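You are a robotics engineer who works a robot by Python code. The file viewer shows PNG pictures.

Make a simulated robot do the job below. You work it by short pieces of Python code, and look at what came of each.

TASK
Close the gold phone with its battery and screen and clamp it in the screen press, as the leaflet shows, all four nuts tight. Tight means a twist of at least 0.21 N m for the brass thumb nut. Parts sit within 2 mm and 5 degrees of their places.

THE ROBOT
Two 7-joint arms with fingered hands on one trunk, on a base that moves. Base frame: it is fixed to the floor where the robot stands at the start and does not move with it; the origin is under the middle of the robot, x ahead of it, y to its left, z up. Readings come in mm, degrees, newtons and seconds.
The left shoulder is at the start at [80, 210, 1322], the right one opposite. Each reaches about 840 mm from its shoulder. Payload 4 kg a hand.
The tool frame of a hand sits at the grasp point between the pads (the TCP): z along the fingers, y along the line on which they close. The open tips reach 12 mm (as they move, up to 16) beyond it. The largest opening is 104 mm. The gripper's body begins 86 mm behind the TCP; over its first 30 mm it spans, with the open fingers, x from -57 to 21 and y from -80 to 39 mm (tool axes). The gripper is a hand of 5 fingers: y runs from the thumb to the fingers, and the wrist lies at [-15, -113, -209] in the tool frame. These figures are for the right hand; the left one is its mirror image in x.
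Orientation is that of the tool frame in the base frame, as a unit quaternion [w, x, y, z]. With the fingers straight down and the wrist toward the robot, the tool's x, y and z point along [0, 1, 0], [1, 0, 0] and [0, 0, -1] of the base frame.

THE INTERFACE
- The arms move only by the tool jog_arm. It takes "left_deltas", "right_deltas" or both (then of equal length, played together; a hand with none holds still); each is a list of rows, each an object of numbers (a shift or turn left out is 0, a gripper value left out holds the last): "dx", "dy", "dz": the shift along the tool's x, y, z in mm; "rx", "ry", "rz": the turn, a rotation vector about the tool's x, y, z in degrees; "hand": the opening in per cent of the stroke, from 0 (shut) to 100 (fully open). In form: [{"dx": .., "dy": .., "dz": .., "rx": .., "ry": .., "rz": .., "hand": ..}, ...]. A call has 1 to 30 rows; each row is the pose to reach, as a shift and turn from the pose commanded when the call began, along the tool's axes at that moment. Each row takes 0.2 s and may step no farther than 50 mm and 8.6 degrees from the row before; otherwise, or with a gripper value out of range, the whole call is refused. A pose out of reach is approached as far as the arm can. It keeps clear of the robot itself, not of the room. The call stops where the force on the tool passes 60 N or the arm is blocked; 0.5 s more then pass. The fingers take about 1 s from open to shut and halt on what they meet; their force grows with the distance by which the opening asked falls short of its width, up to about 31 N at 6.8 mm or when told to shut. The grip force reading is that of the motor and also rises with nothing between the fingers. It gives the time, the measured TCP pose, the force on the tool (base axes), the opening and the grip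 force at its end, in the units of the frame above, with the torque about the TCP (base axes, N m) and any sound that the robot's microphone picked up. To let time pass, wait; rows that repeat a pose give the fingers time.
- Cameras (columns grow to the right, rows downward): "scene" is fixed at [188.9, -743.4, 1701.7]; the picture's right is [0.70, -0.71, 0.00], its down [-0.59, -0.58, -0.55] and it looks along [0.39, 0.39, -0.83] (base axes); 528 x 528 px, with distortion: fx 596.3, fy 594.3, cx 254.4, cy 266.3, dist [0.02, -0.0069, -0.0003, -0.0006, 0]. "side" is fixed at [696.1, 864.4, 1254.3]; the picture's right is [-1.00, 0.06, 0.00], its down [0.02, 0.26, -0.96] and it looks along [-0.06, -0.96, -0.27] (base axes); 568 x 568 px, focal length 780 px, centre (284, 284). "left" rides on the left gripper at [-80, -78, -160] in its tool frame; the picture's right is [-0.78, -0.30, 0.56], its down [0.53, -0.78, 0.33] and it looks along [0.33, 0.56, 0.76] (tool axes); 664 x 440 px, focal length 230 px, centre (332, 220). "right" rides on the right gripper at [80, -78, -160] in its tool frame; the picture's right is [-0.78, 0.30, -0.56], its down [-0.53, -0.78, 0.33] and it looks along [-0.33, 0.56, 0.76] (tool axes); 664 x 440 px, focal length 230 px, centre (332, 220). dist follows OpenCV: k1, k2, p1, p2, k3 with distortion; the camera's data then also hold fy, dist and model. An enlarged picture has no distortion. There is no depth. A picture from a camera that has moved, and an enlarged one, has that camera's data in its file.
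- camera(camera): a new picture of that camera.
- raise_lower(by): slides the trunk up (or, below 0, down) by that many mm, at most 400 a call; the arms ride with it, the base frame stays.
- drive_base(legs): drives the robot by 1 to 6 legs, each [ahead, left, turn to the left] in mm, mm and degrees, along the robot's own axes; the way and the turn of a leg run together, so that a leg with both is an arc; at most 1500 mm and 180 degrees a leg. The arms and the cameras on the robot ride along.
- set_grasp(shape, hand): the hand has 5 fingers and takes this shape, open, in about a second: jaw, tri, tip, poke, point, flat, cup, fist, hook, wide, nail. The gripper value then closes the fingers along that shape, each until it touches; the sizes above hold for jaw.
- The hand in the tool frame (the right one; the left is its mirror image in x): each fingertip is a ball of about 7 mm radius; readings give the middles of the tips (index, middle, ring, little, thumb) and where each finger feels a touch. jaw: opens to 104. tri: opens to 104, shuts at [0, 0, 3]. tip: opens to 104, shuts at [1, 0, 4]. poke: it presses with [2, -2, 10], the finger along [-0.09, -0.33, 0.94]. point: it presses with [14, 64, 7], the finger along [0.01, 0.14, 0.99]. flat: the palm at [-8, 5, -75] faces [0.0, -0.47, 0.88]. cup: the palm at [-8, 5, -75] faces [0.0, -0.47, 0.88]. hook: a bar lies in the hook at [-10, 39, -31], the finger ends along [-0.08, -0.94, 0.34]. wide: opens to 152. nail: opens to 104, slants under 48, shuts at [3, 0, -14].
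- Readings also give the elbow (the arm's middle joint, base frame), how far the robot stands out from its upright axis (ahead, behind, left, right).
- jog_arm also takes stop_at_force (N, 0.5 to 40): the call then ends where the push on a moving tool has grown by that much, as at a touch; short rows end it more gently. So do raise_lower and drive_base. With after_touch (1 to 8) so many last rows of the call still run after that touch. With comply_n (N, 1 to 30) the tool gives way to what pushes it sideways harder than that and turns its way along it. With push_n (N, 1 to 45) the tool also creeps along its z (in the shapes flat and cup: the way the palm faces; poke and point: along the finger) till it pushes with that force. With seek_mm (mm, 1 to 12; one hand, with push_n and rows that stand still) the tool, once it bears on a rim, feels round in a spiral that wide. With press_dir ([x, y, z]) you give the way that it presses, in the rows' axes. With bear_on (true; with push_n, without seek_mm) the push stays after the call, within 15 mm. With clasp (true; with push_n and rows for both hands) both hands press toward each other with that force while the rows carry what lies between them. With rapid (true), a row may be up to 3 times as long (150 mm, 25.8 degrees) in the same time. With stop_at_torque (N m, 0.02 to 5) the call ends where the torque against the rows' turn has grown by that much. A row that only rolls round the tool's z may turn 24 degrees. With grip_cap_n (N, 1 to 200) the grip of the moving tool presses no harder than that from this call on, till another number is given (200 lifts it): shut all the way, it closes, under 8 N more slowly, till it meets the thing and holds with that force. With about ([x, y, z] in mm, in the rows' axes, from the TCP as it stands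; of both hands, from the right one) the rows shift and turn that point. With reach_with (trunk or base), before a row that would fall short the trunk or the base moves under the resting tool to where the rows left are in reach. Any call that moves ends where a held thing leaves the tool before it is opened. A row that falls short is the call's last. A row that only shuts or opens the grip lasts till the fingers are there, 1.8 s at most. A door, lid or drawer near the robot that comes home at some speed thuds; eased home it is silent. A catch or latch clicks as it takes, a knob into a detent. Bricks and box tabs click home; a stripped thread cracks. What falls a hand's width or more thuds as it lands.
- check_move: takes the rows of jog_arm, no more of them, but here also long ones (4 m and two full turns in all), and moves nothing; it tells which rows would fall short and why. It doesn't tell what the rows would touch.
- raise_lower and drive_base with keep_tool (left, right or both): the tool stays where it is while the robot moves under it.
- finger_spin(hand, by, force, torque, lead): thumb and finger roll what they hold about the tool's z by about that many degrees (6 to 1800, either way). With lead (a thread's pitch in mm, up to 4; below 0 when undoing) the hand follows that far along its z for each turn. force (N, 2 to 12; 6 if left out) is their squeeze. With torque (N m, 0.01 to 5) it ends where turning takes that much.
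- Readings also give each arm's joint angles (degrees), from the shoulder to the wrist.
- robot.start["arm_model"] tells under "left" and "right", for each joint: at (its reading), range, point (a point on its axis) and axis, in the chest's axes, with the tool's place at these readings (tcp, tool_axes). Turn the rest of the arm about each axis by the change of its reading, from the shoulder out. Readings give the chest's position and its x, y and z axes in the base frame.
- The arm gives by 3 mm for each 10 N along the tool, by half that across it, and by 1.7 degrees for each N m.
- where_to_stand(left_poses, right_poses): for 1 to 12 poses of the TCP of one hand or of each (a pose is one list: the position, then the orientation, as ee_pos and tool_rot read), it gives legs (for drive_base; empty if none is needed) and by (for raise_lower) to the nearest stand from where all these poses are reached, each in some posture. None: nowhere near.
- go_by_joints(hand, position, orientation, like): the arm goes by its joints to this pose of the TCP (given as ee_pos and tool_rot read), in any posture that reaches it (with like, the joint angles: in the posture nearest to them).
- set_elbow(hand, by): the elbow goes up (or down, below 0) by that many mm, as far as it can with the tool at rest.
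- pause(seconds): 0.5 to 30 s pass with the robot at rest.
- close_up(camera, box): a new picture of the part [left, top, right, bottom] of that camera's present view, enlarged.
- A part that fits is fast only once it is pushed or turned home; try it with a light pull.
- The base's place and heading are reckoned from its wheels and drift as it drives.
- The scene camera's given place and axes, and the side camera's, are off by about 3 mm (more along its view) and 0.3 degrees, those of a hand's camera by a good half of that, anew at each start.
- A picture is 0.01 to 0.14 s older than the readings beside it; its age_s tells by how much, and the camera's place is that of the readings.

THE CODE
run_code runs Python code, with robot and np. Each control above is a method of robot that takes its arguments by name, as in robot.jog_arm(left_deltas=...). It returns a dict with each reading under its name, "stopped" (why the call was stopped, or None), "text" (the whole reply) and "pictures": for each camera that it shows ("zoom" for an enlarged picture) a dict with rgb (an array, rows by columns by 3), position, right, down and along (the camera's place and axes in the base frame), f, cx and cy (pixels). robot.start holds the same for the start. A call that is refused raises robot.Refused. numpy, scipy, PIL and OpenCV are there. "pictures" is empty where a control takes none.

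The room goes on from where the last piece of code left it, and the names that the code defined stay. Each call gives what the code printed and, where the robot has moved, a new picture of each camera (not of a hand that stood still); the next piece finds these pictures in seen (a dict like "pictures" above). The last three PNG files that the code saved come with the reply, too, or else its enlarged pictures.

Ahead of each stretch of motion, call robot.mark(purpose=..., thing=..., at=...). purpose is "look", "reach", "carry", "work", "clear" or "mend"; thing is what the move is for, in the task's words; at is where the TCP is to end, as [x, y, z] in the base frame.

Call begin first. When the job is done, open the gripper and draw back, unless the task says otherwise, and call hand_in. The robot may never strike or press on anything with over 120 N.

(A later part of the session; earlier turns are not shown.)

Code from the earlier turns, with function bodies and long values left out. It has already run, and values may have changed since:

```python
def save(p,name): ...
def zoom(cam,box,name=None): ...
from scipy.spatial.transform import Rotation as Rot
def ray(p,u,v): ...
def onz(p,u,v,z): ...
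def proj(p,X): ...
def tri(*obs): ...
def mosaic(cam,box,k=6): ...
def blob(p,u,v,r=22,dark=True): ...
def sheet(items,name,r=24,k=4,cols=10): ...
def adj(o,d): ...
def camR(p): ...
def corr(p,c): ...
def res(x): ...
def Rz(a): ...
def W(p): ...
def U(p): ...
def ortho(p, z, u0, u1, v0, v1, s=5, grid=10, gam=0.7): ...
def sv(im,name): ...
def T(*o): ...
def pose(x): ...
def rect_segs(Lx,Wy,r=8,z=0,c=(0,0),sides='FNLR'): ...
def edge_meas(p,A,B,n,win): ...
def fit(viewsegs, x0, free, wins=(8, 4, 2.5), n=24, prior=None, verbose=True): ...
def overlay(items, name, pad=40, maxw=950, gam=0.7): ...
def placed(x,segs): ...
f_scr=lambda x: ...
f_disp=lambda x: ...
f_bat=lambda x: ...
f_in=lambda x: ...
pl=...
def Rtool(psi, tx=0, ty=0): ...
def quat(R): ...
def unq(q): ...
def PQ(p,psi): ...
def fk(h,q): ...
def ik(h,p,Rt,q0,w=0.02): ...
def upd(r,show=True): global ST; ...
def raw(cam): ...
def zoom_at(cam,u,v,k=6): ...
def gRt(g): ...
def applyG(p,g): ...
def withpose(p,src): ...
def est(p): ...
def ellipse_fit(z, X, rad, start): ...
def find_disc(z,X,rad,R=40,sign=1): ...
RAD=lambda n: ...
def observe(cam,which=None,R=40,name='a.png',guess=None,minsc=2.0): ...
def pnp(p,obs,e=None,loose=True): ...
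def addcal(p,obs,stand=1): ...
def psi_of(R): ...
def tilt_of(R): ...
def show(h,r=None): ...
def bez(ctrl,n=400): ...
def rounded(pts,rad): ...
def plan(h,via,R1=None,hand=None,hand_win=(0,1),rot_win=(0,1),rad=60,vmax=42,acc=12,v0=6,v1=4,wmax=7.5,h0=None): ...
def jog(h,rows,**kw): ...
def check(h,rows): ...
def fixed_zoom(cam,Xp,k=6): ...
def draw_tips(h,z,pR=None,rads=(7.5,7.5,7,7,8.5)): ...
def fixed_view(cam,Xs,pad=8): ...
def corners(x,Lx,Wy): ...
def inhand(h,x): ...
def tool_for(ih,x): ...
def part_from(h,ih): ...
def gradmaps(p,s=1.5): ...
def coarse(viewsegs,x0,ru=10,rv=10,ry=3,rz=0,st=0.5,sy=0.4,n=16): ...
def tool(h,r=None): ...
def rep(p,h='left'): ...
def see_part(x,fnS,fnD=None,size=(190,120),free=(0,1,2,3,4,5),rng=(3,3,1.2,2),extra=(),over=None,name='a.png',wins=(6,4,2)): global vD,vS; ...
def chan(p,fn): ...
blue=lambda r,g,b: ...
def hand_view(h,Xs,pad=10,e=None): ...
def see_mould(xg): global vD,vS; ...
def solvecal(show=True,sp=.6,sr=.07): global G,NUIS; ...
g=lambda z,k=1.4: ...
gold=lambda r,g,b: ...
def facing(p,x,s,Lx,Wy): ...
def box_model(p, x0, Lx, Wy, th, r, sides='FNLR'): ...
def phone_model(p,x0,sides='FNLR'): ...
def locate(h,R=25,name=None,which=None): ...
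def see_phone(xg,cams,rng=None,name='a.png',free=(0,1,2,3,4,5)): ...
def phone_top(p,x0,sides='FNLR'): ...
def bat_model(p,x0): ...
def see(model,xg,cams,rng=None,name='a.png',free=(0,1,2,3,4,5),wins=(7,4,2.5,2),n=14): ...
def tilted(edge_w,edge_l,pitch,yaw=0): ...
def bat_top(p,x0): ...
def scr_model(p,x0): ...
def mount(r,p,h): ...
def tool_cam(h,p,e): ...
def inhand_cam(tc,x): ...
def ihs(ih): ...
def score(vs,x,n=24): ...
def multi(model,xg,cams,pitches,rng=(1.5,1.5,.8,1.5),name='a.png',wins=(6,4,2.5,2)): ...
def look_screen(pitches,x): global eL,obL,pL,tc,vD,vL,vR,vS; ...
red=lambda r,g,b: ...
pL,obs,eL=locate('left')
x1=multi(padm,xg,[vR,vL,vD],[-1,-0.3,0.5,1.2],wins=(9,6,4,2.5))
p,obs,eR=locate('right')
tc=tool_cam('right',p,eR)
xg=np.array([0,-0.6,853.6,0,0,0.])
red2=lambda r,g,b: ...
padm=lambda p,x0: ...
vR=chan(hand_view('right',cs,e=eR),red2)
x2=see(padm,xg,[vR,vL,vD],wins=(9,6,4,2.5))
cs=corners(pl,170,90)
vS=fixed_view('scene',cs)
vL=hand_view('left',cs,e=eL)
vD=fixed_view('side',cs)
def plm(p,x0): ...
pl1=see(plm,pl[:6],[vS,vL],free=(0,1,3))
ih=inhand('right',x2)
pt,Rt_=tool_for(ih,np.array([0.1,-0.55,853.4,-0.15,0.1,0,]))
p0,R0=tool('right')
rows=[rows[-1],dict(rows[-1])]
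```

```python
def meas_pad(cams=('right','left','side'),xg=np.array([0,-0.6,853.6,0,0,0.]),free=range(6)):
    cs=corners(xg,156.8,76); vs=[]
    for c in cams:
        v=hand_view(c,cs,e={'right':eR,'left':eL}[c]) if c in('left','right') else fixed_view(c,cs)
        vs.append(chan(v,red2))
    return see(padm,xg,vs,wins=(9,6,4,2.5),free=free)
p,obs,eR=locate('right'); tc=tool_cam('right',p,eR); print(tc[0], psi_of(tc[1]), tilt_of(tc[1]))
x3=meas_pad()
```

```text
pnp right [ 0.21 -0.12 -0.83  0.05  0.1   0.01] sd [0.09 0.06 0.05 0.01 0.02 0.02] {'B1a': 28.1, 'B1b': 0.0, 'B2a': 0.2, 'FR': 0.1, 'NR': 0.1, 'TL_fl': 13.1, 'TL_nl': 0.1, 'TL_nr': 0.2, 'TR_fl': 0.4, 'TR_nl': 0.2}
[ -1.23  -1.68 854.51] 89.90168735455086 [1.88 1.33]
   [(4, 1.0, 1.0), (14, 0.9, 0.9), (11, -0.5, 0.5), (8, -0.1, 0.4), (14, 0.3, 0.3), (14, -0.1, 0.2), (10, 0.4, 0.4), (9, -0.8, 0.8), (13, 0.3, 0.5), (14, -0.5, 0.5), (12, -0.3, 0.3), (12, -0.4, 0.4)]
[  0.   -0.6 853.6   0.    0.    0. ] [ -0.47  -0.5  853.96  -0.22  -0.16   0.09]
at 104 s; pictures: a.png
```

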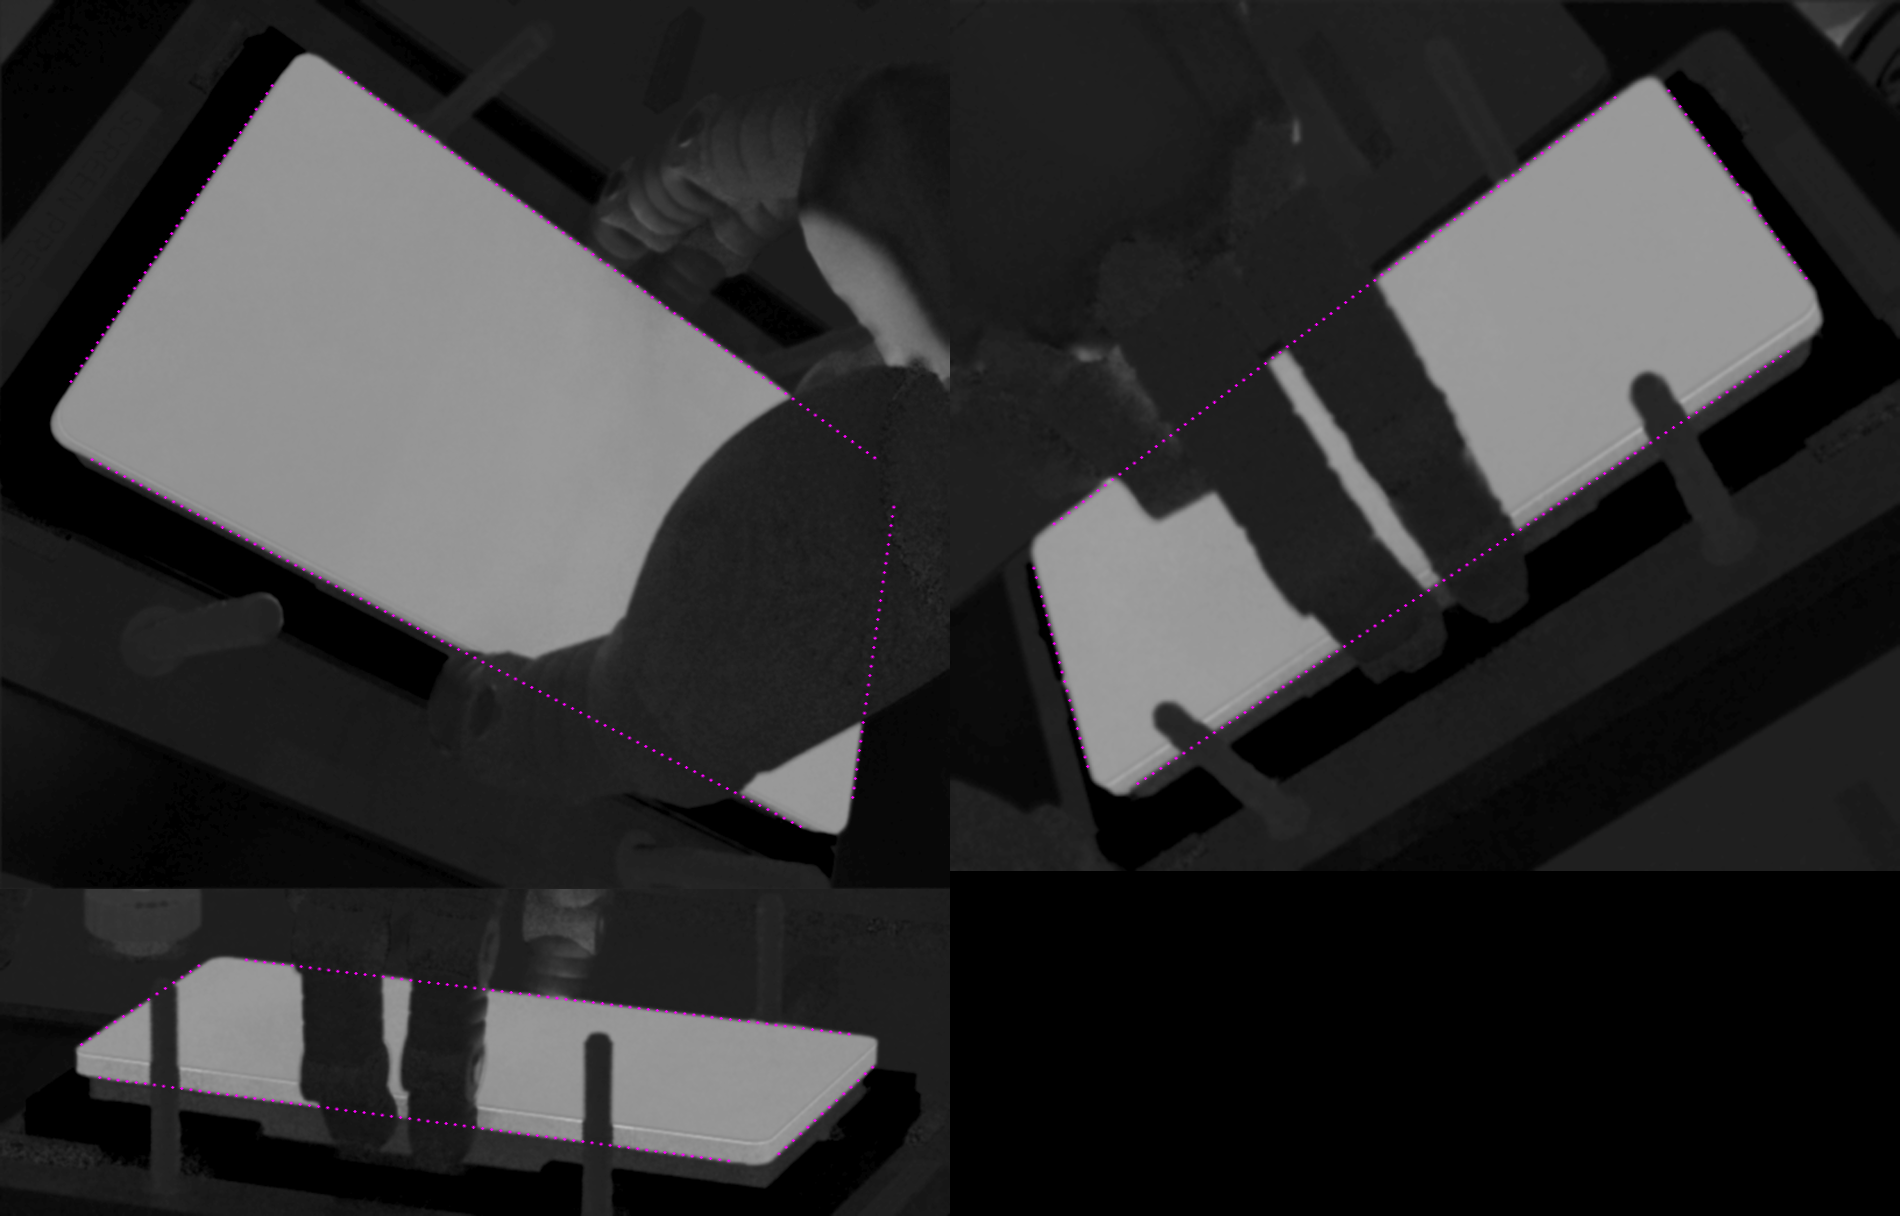

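```python
pl[:6]=pl1
p0,R0=tool('right')
robot.mark(purpose='clear',thing='red pad',at=rep(p0+[0,0,45],'right'))
r=jog('right',[{'hand':78},{'hand':85}])
p0,R0=tool('right'); d=tc[0]-p0
Rg=Rtool(90+pl[3],-0.4,0); pg=np.array([pl[0],pl[1]-0.6,839.3])
via=[p0+[0,0,55],np.r_[pg[:2],900],pg+[0,0,4]]
rows=plan('right',via,Rg,hand=96,hand_win=(0.1,0.6),rot_win=(0.15,0.75),rad=40,vmax=40,acc=9,v0=5,v1=4)
robot.mark(purpose='reach',thing='grey plate',at=rep(pg,'right'))
r=jog('right',rows)
```

```text
right t 105.8 tcp [ -2.04  -1.94 855.21] psi 89.89 tilt [1.83 1.25] F [-0.62  0.36  0.8 ] T [-0.01 -0.   -0.01] gap 88.0 grip 0.1 stop None
   tips [[9.7, 50.8, 3.8], [-8.5, 50.5, 3.6], [-25.4, -7.2, -55.4], [-35.9, -8.5, -62.1], [0.8, -51.7, 2.4]] q [11.6, 19.4, -34.1, 75.4, 46.5, -76.8, -73.2] {}
    ["right joints allow a turn about the tool's z of: [230.0, -130.0]"]
right t 108.6 tcp [  28.86 -234.    841.51] psi 92.23 tilt [0.31 0.2 ] F [-0.27 -0.36  0.7 ] T [ 0.01 -0.    0.01] gap 96.2 grip 0.0 stop None
   tips [[9.3, 55.5, 3.8], [-8.5, 56.4, 4.5], [-25.4, -7.2, -55.4], [-36.2, -7.9, -62.3], [0.2, -58.5, 2.2]] q [35.2, 29.8, -27.2, 59.1, 49.2, -95.3, -104.2] {}
    ["right joints allow a turn about the tool's z of: [270.0, -90.0]"]
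at 109 s; pictures: scene, right, side
```

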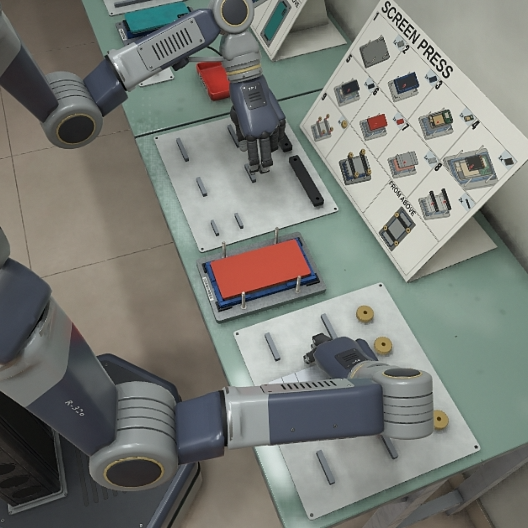

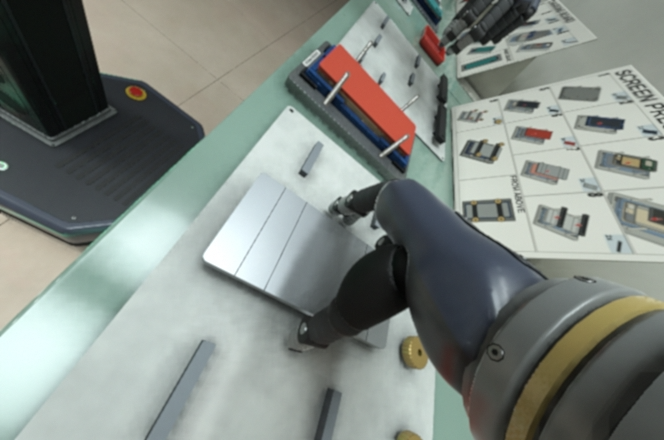

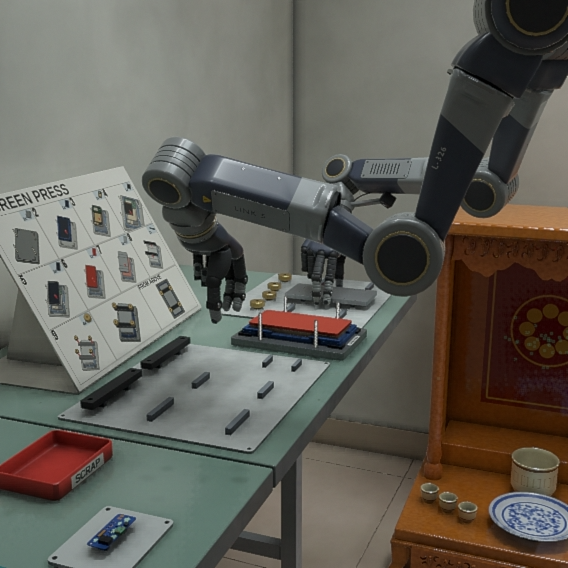

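```python
p,obs,eR=locate('right'); tc=tool_cam('right',p,eR); print(tc[0], psi_of(tc[1]), tilt_of(tc[1]))
PAD=meas_pad(cams=('scene','left','side','right'))
```

```text
pnp right [-0.65  0.66 -0.63 -0.01  0.17  0.03] sd [0.21 0.23 0.11 0.04 0.04 0.02] {'B1a': 0.2, 'B1b': 0.1, 'B2a': 0.1, 'B2b': 0.2, 'FL': 11.1, 'N3': 0.1, 'NL': 12.9, 'NR': 19.6, 'TL_fl': 32.1, 'TL_fr': 0.1, 'TR_nl': 0.2}
[  28.41 -234.26  842.65] 92.33870476892105 [0.28 0.24]
   [(14, 0.8, 0.8), (14, 1.4, 1.4), (14, -0.3, 0.3), (14, 0.0, 0.1), (14, -0.0, 0.0), (14, -0.3, 0.3), (13, 0.1, 0.1), (12, -1.9, 1.9), (12, 0.3, 0.4), (14, -0.1, 0.1), (14, -1.6, 1.6), (14, -0.3, 0.3), (14, -0.2, 0.3), (14, 0.8, 0.8), (13, -0.3, 0.3), (13, -1.3, 1.3)]
[  0.   -0.6 853.6   0.    0.    0. ] [ -0.78  -0.85 854.02  -0.17  -0.04   0.06]
at 109 s; pictures: a.png
```

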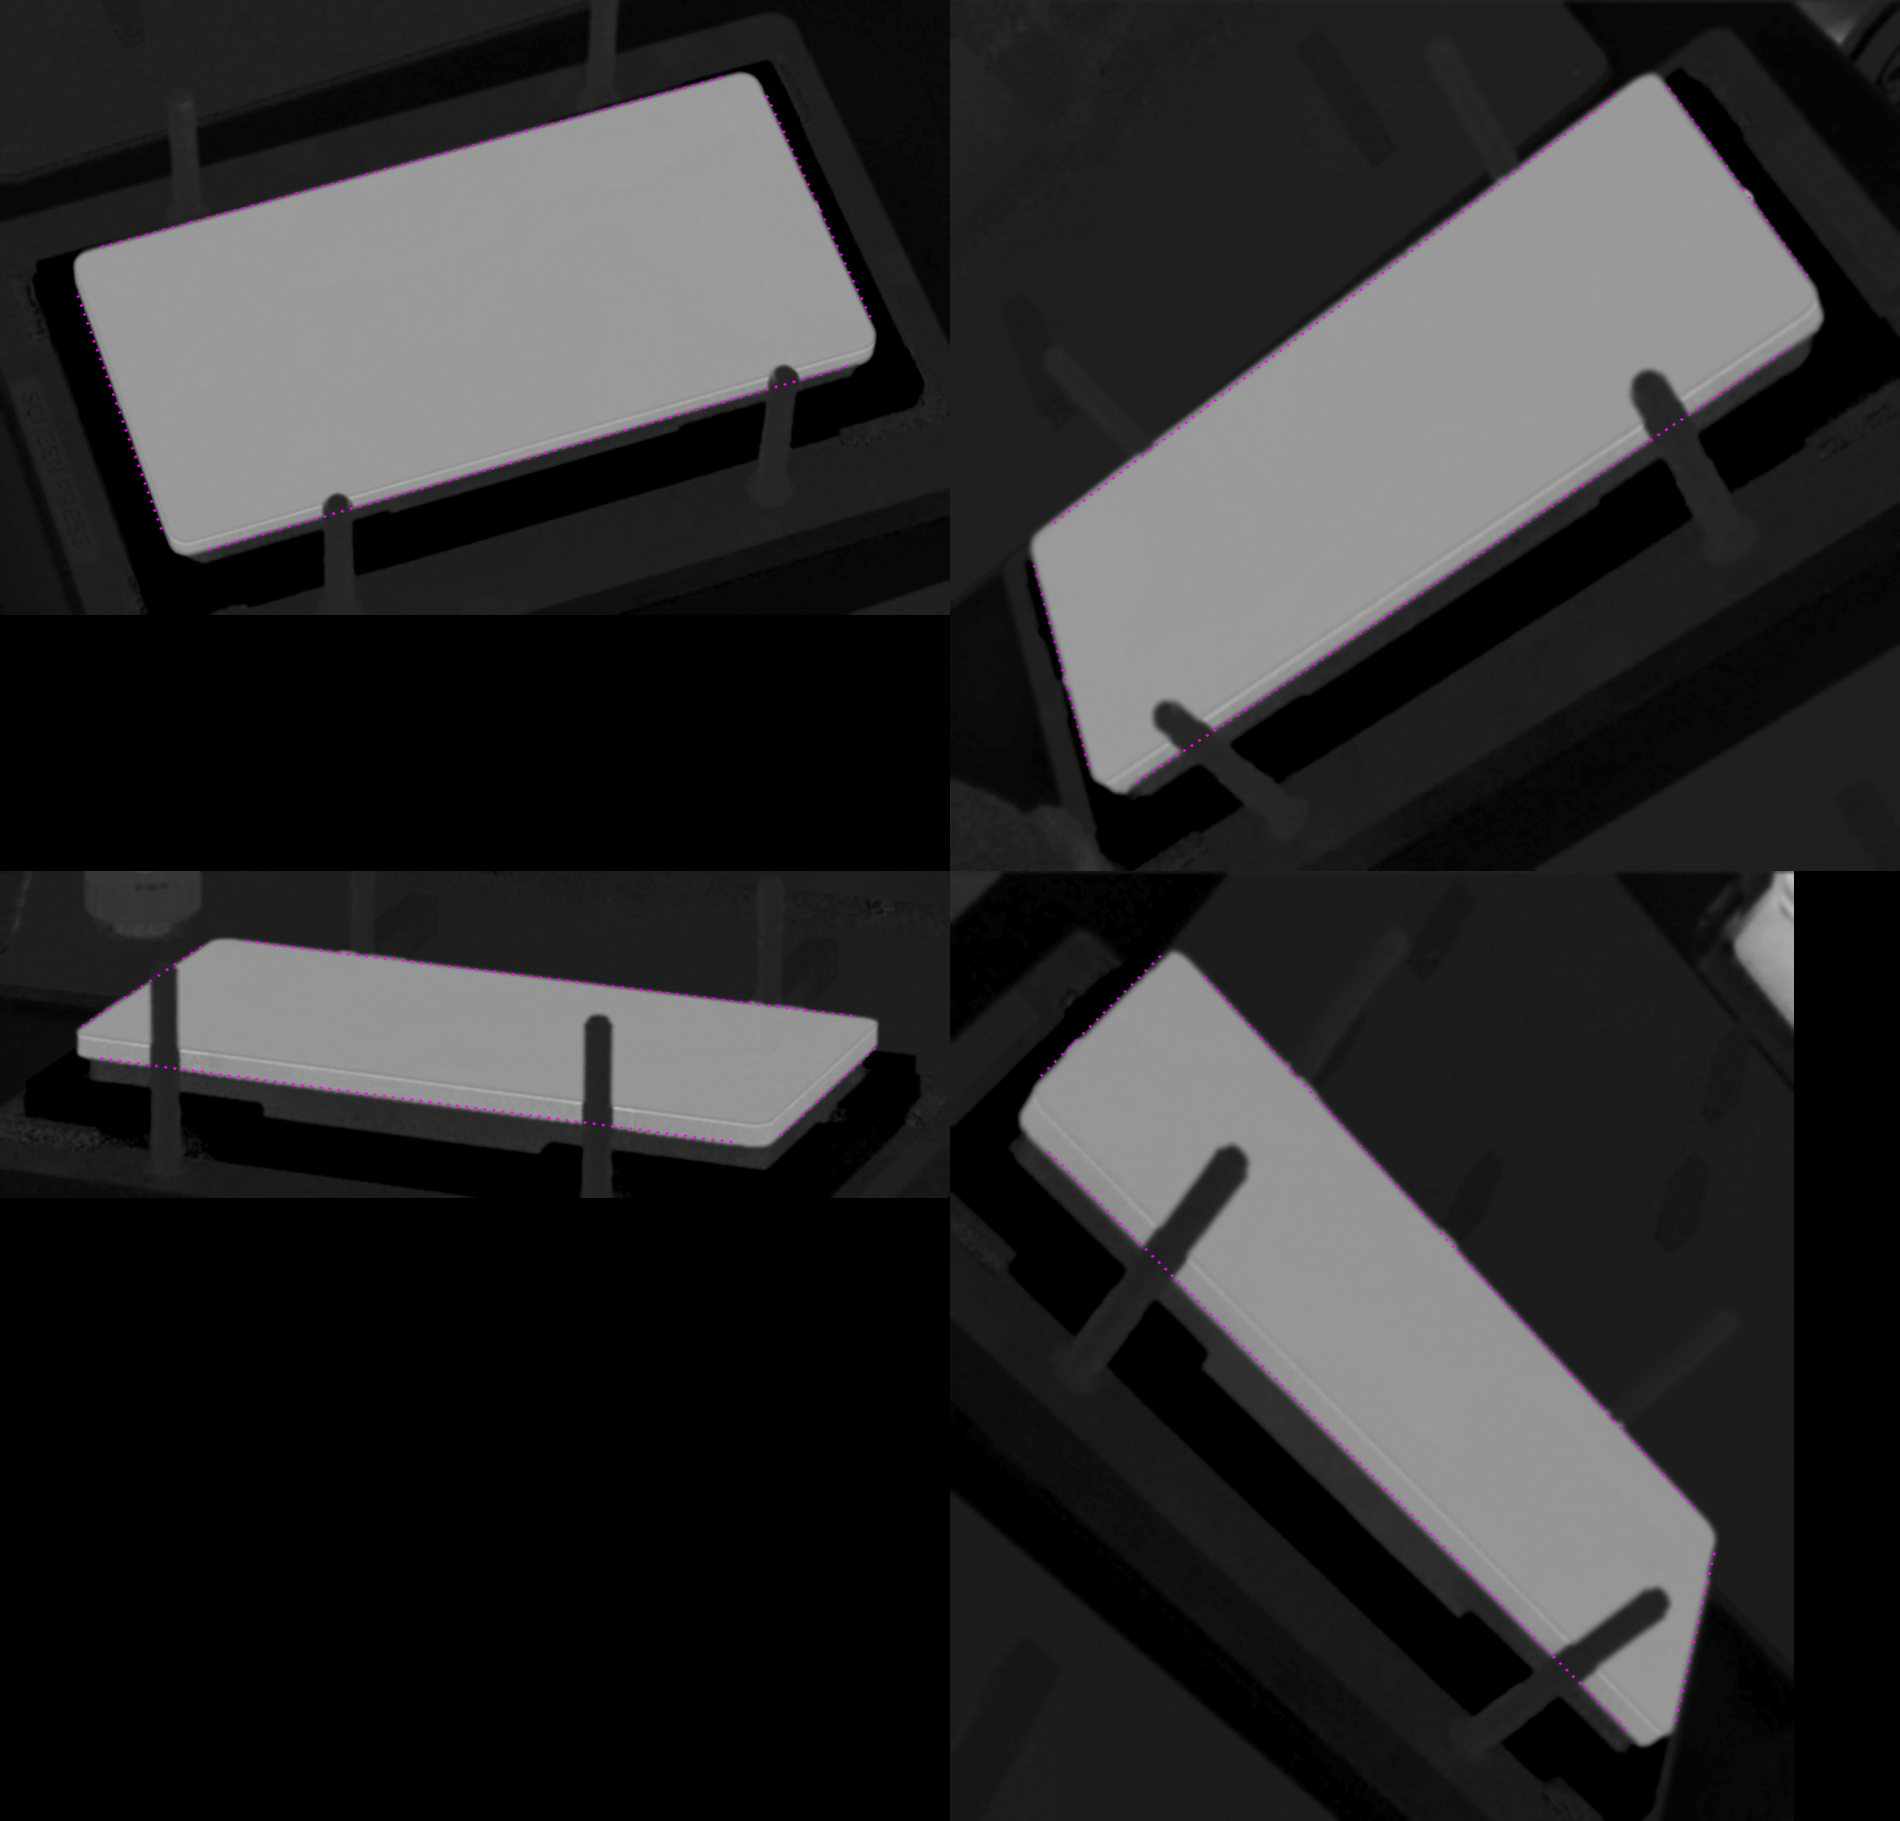

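```python
def corr(h,tc,pt,Rt_):
    # target in the readings' terms for a camera-measured tool pose tc
    p0,R0=tool(h); return p0+(pt-tc[0]), R0@tc[1].T@Rt_
pt,Rt_=corr('right',tc,np.array([27.55,-233.6,839.2]),Rtool(90+pl[3],-0.3,0))
rows=plan('right',[pt],Rt_,vmax=2.5,acc=2,v0=2,v1=1,hand=90)
last=dict(rows[-1]); rows+= [dict(last,hand=84),dict(last,hand=68)]
print(rows)
r=jog('right',rows,grip_cap_n=22)
p,obs,eR=locate('right'); tc=tool_cam('right',p,eR); print(tc[0], psi_of(tc[1]), tilt_of(tc[1]))
```

```text
[{'dx': 0.485, 'dy': 0.386, 'dz': 1.963, 'rx': -0.042, 'ry': 0.168, 'rz': -0.018, 'hand': 92.59}, {'dx': 0.852, 'dy': 0.679, 'dz': 3.448, 'rx': -0.071, 'ry': 0.287, 'rz': -0.03, 'hand': 90.0}, {'dx': 0.852, 'dy': 0.679, 'dz': 3.448, 'rx': -0.071, 'ry': 0.287, 'rz': -0.03, 'hand': 84}, {'dx': 0.852, 'dy': 0.679, 'dz': 3.448, 'rx': -0.071, 'ry': 0.287, 'rz': -0.03, 'hand': 68}]
right t 110.6 tcp [  27.88 -233.59  838.41] psi 92.34 tilt [-0.31  0.28] F [ 0.45 -0.23 -0.5 ] T [ 0.03 -0.02 -0.01] gap 77.9 grip 21.7 stop None
   tips [[7.8, 45.8, 4.0], [-9.3, 46.2, 4.1], [-25.2, -6.5, -61.0], [-36.0, -8.5, -67.0], [-0.7, -45.0, 2.9]] q [35.0, 29.9, -27.2, 58.2, 49.3, -95.1, -104.4] {'right_touch': [[7.4, 41.2, 4.1], [-10.4, 40.9, 3.8], None, None, [-0.6, -39.8, 3.4]]}
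    ["right joints allow a turn about the tool's z of: [270.0, -90.0]"]
Traceback (most recent call last):
  File "code87", line 9, in <module>
    p,obs,eR=locate('right'); tc=tool_cam('right',p,eR); print(tc[0], psi_of(tc[1]), tilt_of(tc[1]))
             ~~~~~~^^^^^^^^^
  File "code43", line 8, in locate
    p,ob=observe(h,name=name,minsc=3.2,R=R,which=which); e,ob=pnp(p,ob); return p,ob,e
         ~~~~~~~^^^^^^^^^^^^^^^^^^^^^^^^^^^^^^^^^^^^^^^
  File "code20", line 45, in observe
    p=raw(cam); e=guess or est(p); e=withpose(p,e); obs={}; items=[]; zs=[]
                           ~~~^^^
  File "code20", line 20, in est
    def est(p): return applyG(corr(p,C[p['cam']]),G) if p['cam'] in('left','right') else corr(p,C[p['cam']])
                              ~~~~^^^^^^^^^^^^^^^
TypeError: corr() missing 2 required positional arguments: 'pt' and 'Rt_'
at 111 s; pictures: scene, right, side
```

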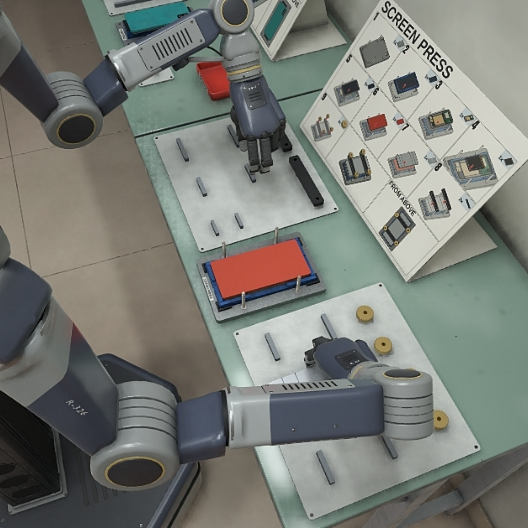

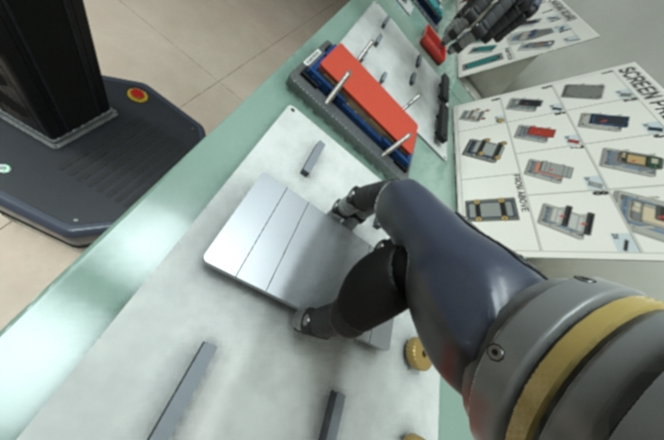

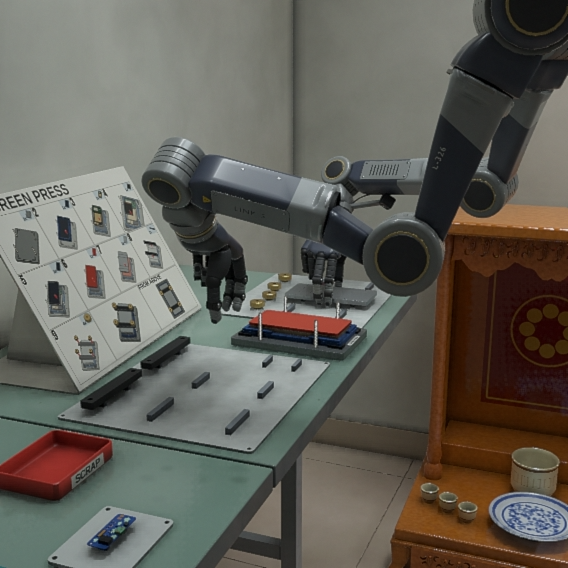

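```python
aim=corr
def corr(p,c):
    R=camR(p); q=dict(p); q['position']=np.array(p['position'])+R@c[:3]
    R2=R@Rot.from_rotvec(np.radians(c[3:6])).as_matrix()
    q['right'],q['down'],q['along']=R2.T
    return q
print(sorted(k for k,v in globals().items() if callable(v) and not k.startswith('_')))
p,obs,eR=locate('right'); tc=tool_cam('right',p,eR); print(tc[0], psi_of(tc[1]), tilt_of(tc[1]))
def plm2(p,x0):
    segs=rect_segs(163.84,81.84,8)
    return lambda x:segs
cs=corners(pl,170,90)
vR=hand_view('right',cs,e=eR); vL=hand_view('left',cs,e=eL); vD=fixed_view('side',cs)
pl2=see(plm2,pl[:6],[vR,vL,vD],free=(0,1,3))
ih_pl=inhand_cam(tc,pl2); print(ih_pl[0])
```

```text
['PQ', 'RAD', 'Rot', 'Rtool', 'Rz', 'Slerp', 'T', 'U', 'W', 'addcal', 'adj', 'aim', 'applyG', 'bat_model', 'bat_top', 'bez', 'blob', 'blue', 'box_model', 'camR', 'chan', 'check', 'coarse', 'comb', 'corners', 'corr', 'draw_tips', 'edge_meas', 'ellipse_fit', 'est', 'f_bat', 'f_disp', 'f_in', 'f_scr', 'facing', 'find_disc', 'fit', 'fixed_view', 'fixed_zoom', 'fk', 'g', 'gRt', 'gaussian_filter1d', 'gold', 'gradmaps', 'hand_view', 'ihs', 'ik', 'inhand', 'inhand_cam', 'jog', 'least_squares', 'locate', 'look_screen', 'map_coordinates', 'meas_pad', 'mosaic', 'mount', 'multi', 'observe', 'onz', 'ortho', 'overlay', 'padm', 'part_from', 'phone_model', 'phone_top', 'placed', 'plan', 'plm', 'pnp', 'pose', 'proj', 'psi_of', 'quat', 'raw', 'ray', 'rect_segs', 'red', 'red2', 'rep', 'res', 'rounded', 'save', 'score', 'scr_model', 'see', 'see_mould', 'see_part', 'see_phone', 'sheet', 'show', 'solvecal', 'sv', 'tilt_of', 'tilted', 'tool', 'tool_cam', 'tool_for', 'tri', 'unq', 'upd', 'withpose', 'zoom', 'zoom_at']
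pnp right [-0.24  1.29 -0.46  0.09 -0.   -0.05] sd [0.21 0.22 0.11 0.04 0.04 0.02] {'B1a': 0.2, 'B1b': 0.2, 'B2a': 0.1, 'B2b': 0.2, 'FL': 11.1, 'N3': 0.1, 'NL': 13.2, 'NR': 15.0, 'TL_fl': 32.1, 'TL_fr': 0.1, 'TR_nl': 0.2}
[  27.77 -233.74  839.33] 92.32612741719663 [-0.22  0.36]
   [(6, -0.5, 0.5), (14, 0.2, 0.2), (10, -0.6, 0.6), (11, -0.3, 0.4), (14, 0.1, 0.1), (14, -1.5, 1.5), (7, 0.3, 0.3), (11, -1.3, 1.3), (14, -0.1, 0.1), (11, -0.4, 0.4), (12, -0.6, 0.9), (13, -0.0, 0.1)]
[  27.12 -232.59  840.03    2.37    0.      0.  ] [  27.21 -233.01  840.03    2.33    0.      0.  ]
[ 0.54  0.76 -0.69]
at 111 s; pictures: a.png
```

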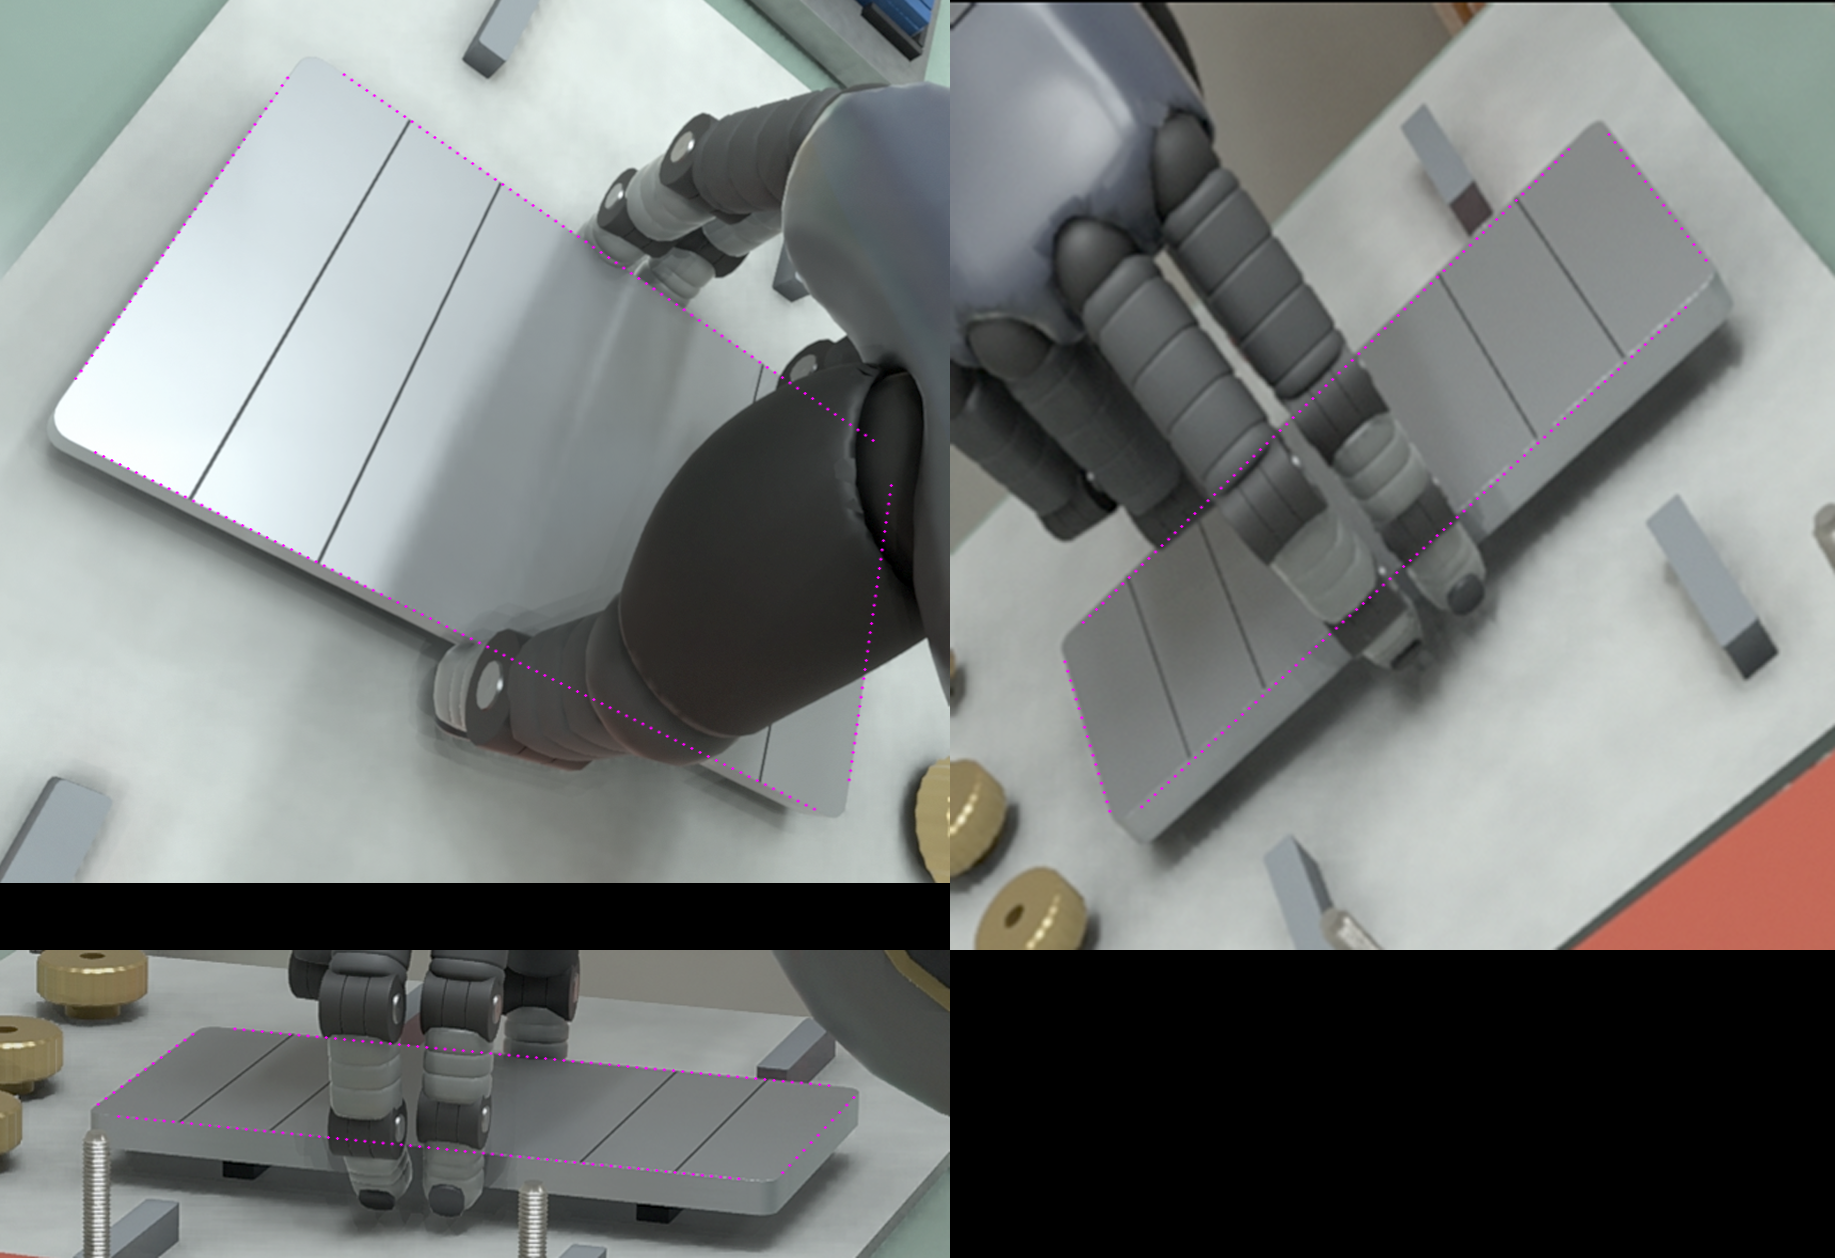

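```python
xt=np.array([-0.2,-0.5,862.1,0,0,0.])
pt,Rt_=tool_for(ih_pl,xt)
robot.mark(purpose='carry',thing='grey plate',at=rep(pt,'right'))
p0,R0=tool('right')
rows=plan('right',[p0+[0,0,14]],vmax=8,acc=3,v0=2,v1=6); print(len(rows))
r=jog('right',rows)
```

```text
3
right t 111.7 tcp [  27.43 -233.14  853.41] psi 92.34 tilt [-0.31  0.28] F [ 0.54  0.27 -3.6 ] T [-0.02  0.    0.  ] gap 78.8 grip 21.6 stop None
   tips [[7.8, 45.8, 4.0], [-9.3, 46.2, 4.1], [-25.0, -4.7, -66.3], [-36.4, -4.6, -70.6], [0.7, -45.4, 3.8]] q [35.3, 29.9, -27.0, 60.9, 49.4, -97.2, -102.6] {'right_touch': [[7.7, 41.3, 3.4], [-8.9, 41.9, 3.3], None, None, [-0.6, -41.2, 4.3]]}
    ["right joints allow a turn about the tool's z of: [280.0, -90.0]"]
at 112 s; pictures: scene, right, side
```

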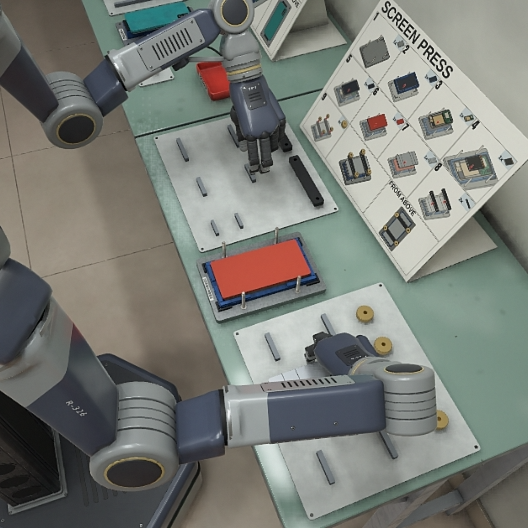

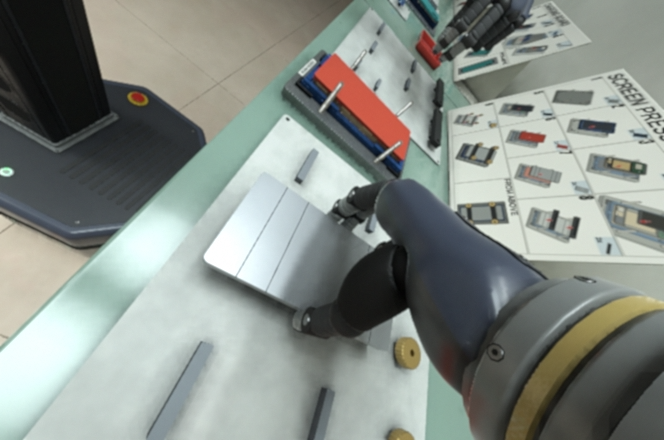

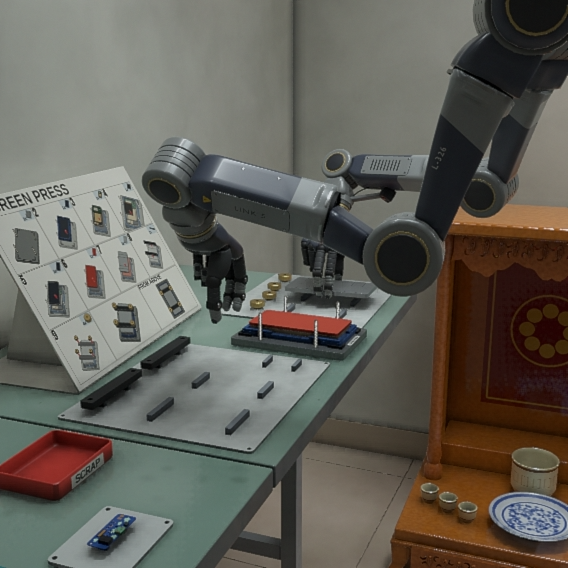

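```python
p0,R0=tool('right')
ph=pt+[1.5,0,10]
via=[p0+[0,8,55],np.r_[ph[:2],910],ph]
rows=plan('right',via,Rt_,rot_win=(0.15,0.8),rad=45,vmax=32,acc=5,v0=4,v1=4); print(len(rows))
r=jog('right',rows)
p,obs,eR=locate('right'); tc=tool_cam('right',p,eR); print(tc[0], psi_of(tc[1]), tilt_of(tc[1]))
def from_cam(tc,ih):
    Ro=tc[1]@ih[1]; ee=Rot.from_matrix(Ro).as_euler('ZYX',degrees=True); return np.r_[tc[0]+tc[1]@ih[0],ee[0],ee[2],ee[1]]
xg=from_cam(tc,ih_pl); print(xg)
cs=corners(xg,170,90)
vR=hand_view('right',cs,e=eR); vL=hand_view('left',cs,e=eL); vD=fixed_view('side',cs)
x1=multi(plm2,xg,[vR,vL,vD],[xg[5]-1,xg[5],xg[5]+1])
```

```text
14
right t 114.8 tcp [  0.43   0.28 871.01] psi 90.23 tilt [0.11 0.03] F [-0.76 -0.71 -2.4 ] T [0.03 0.04 0.01] gap 78.8 grip 21.9 stop None
   tips [[7.8, 45.8, 4.0], [-9.3, 46.2, 4.1], [-25.0, -4.7, -66.3], [-36.4, -4.6, -70.6], [0.7, -45.4, 3.8]] q [9.6, 21.9, -32.8, 76.0, 46.2, -80.6, -69.8] {'right_touch': [[8.2, 40.7, 4.3], [-9.8, 41.0, 4.1], None, None, [0.2, -40.3, 3.7]]}
    ["right joints allow a turn about the tool's z of: [240.0, -130.0]"]
pnp right [-0.19  0.12 -0.1   0.08 -0.06 -0.01] sd [0.11 0.08 0.06 0.02 0.02 0.02] {'B1b': 0.0, 'B2a': 16.6, 'FL': 22.8, 'FR': 0.5, 'NR': 0.2, 'TL_fl': 10.7, 'TL_nl': 0.1, 'TL_nr': 0.1, 'TR_fl': 0.5, 'TR_nl': 0.3}
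[  0.96  -0.99 871.13] 90.15999053137482 [0.03 0.17]
[  0.42  -0.23 871.83   0.16  -0.2   -0.23]
-1.230515877813728 24.74 [  0.58  -0.36 871.31   0.12   0.07   0.21]
-0.23051587781372804 24.74 [  0.58  -0.36 871.31   0.12   0.07   0.21]
0.7694841221862719 24.74 [  0.58  -0.36 871.31   0.12   0.07   0.21]
   [(11, -0.4, 0.4), (24, 0.1, 0.1), (18, -0.3, 0.4), (16, -0.1, 0.1), (23, -0.0, 0.1), (16, -1.5, 1.5), (20, 0.5, 0.5), (7, -1.4, 1.4), (22, 0.1, 0.2), (24, -0.1, 0.1), (20, -1.3, 1.3), (17, 0.1, 0.2)]
at 115 s; pictures: scene, right, side, a.png
```

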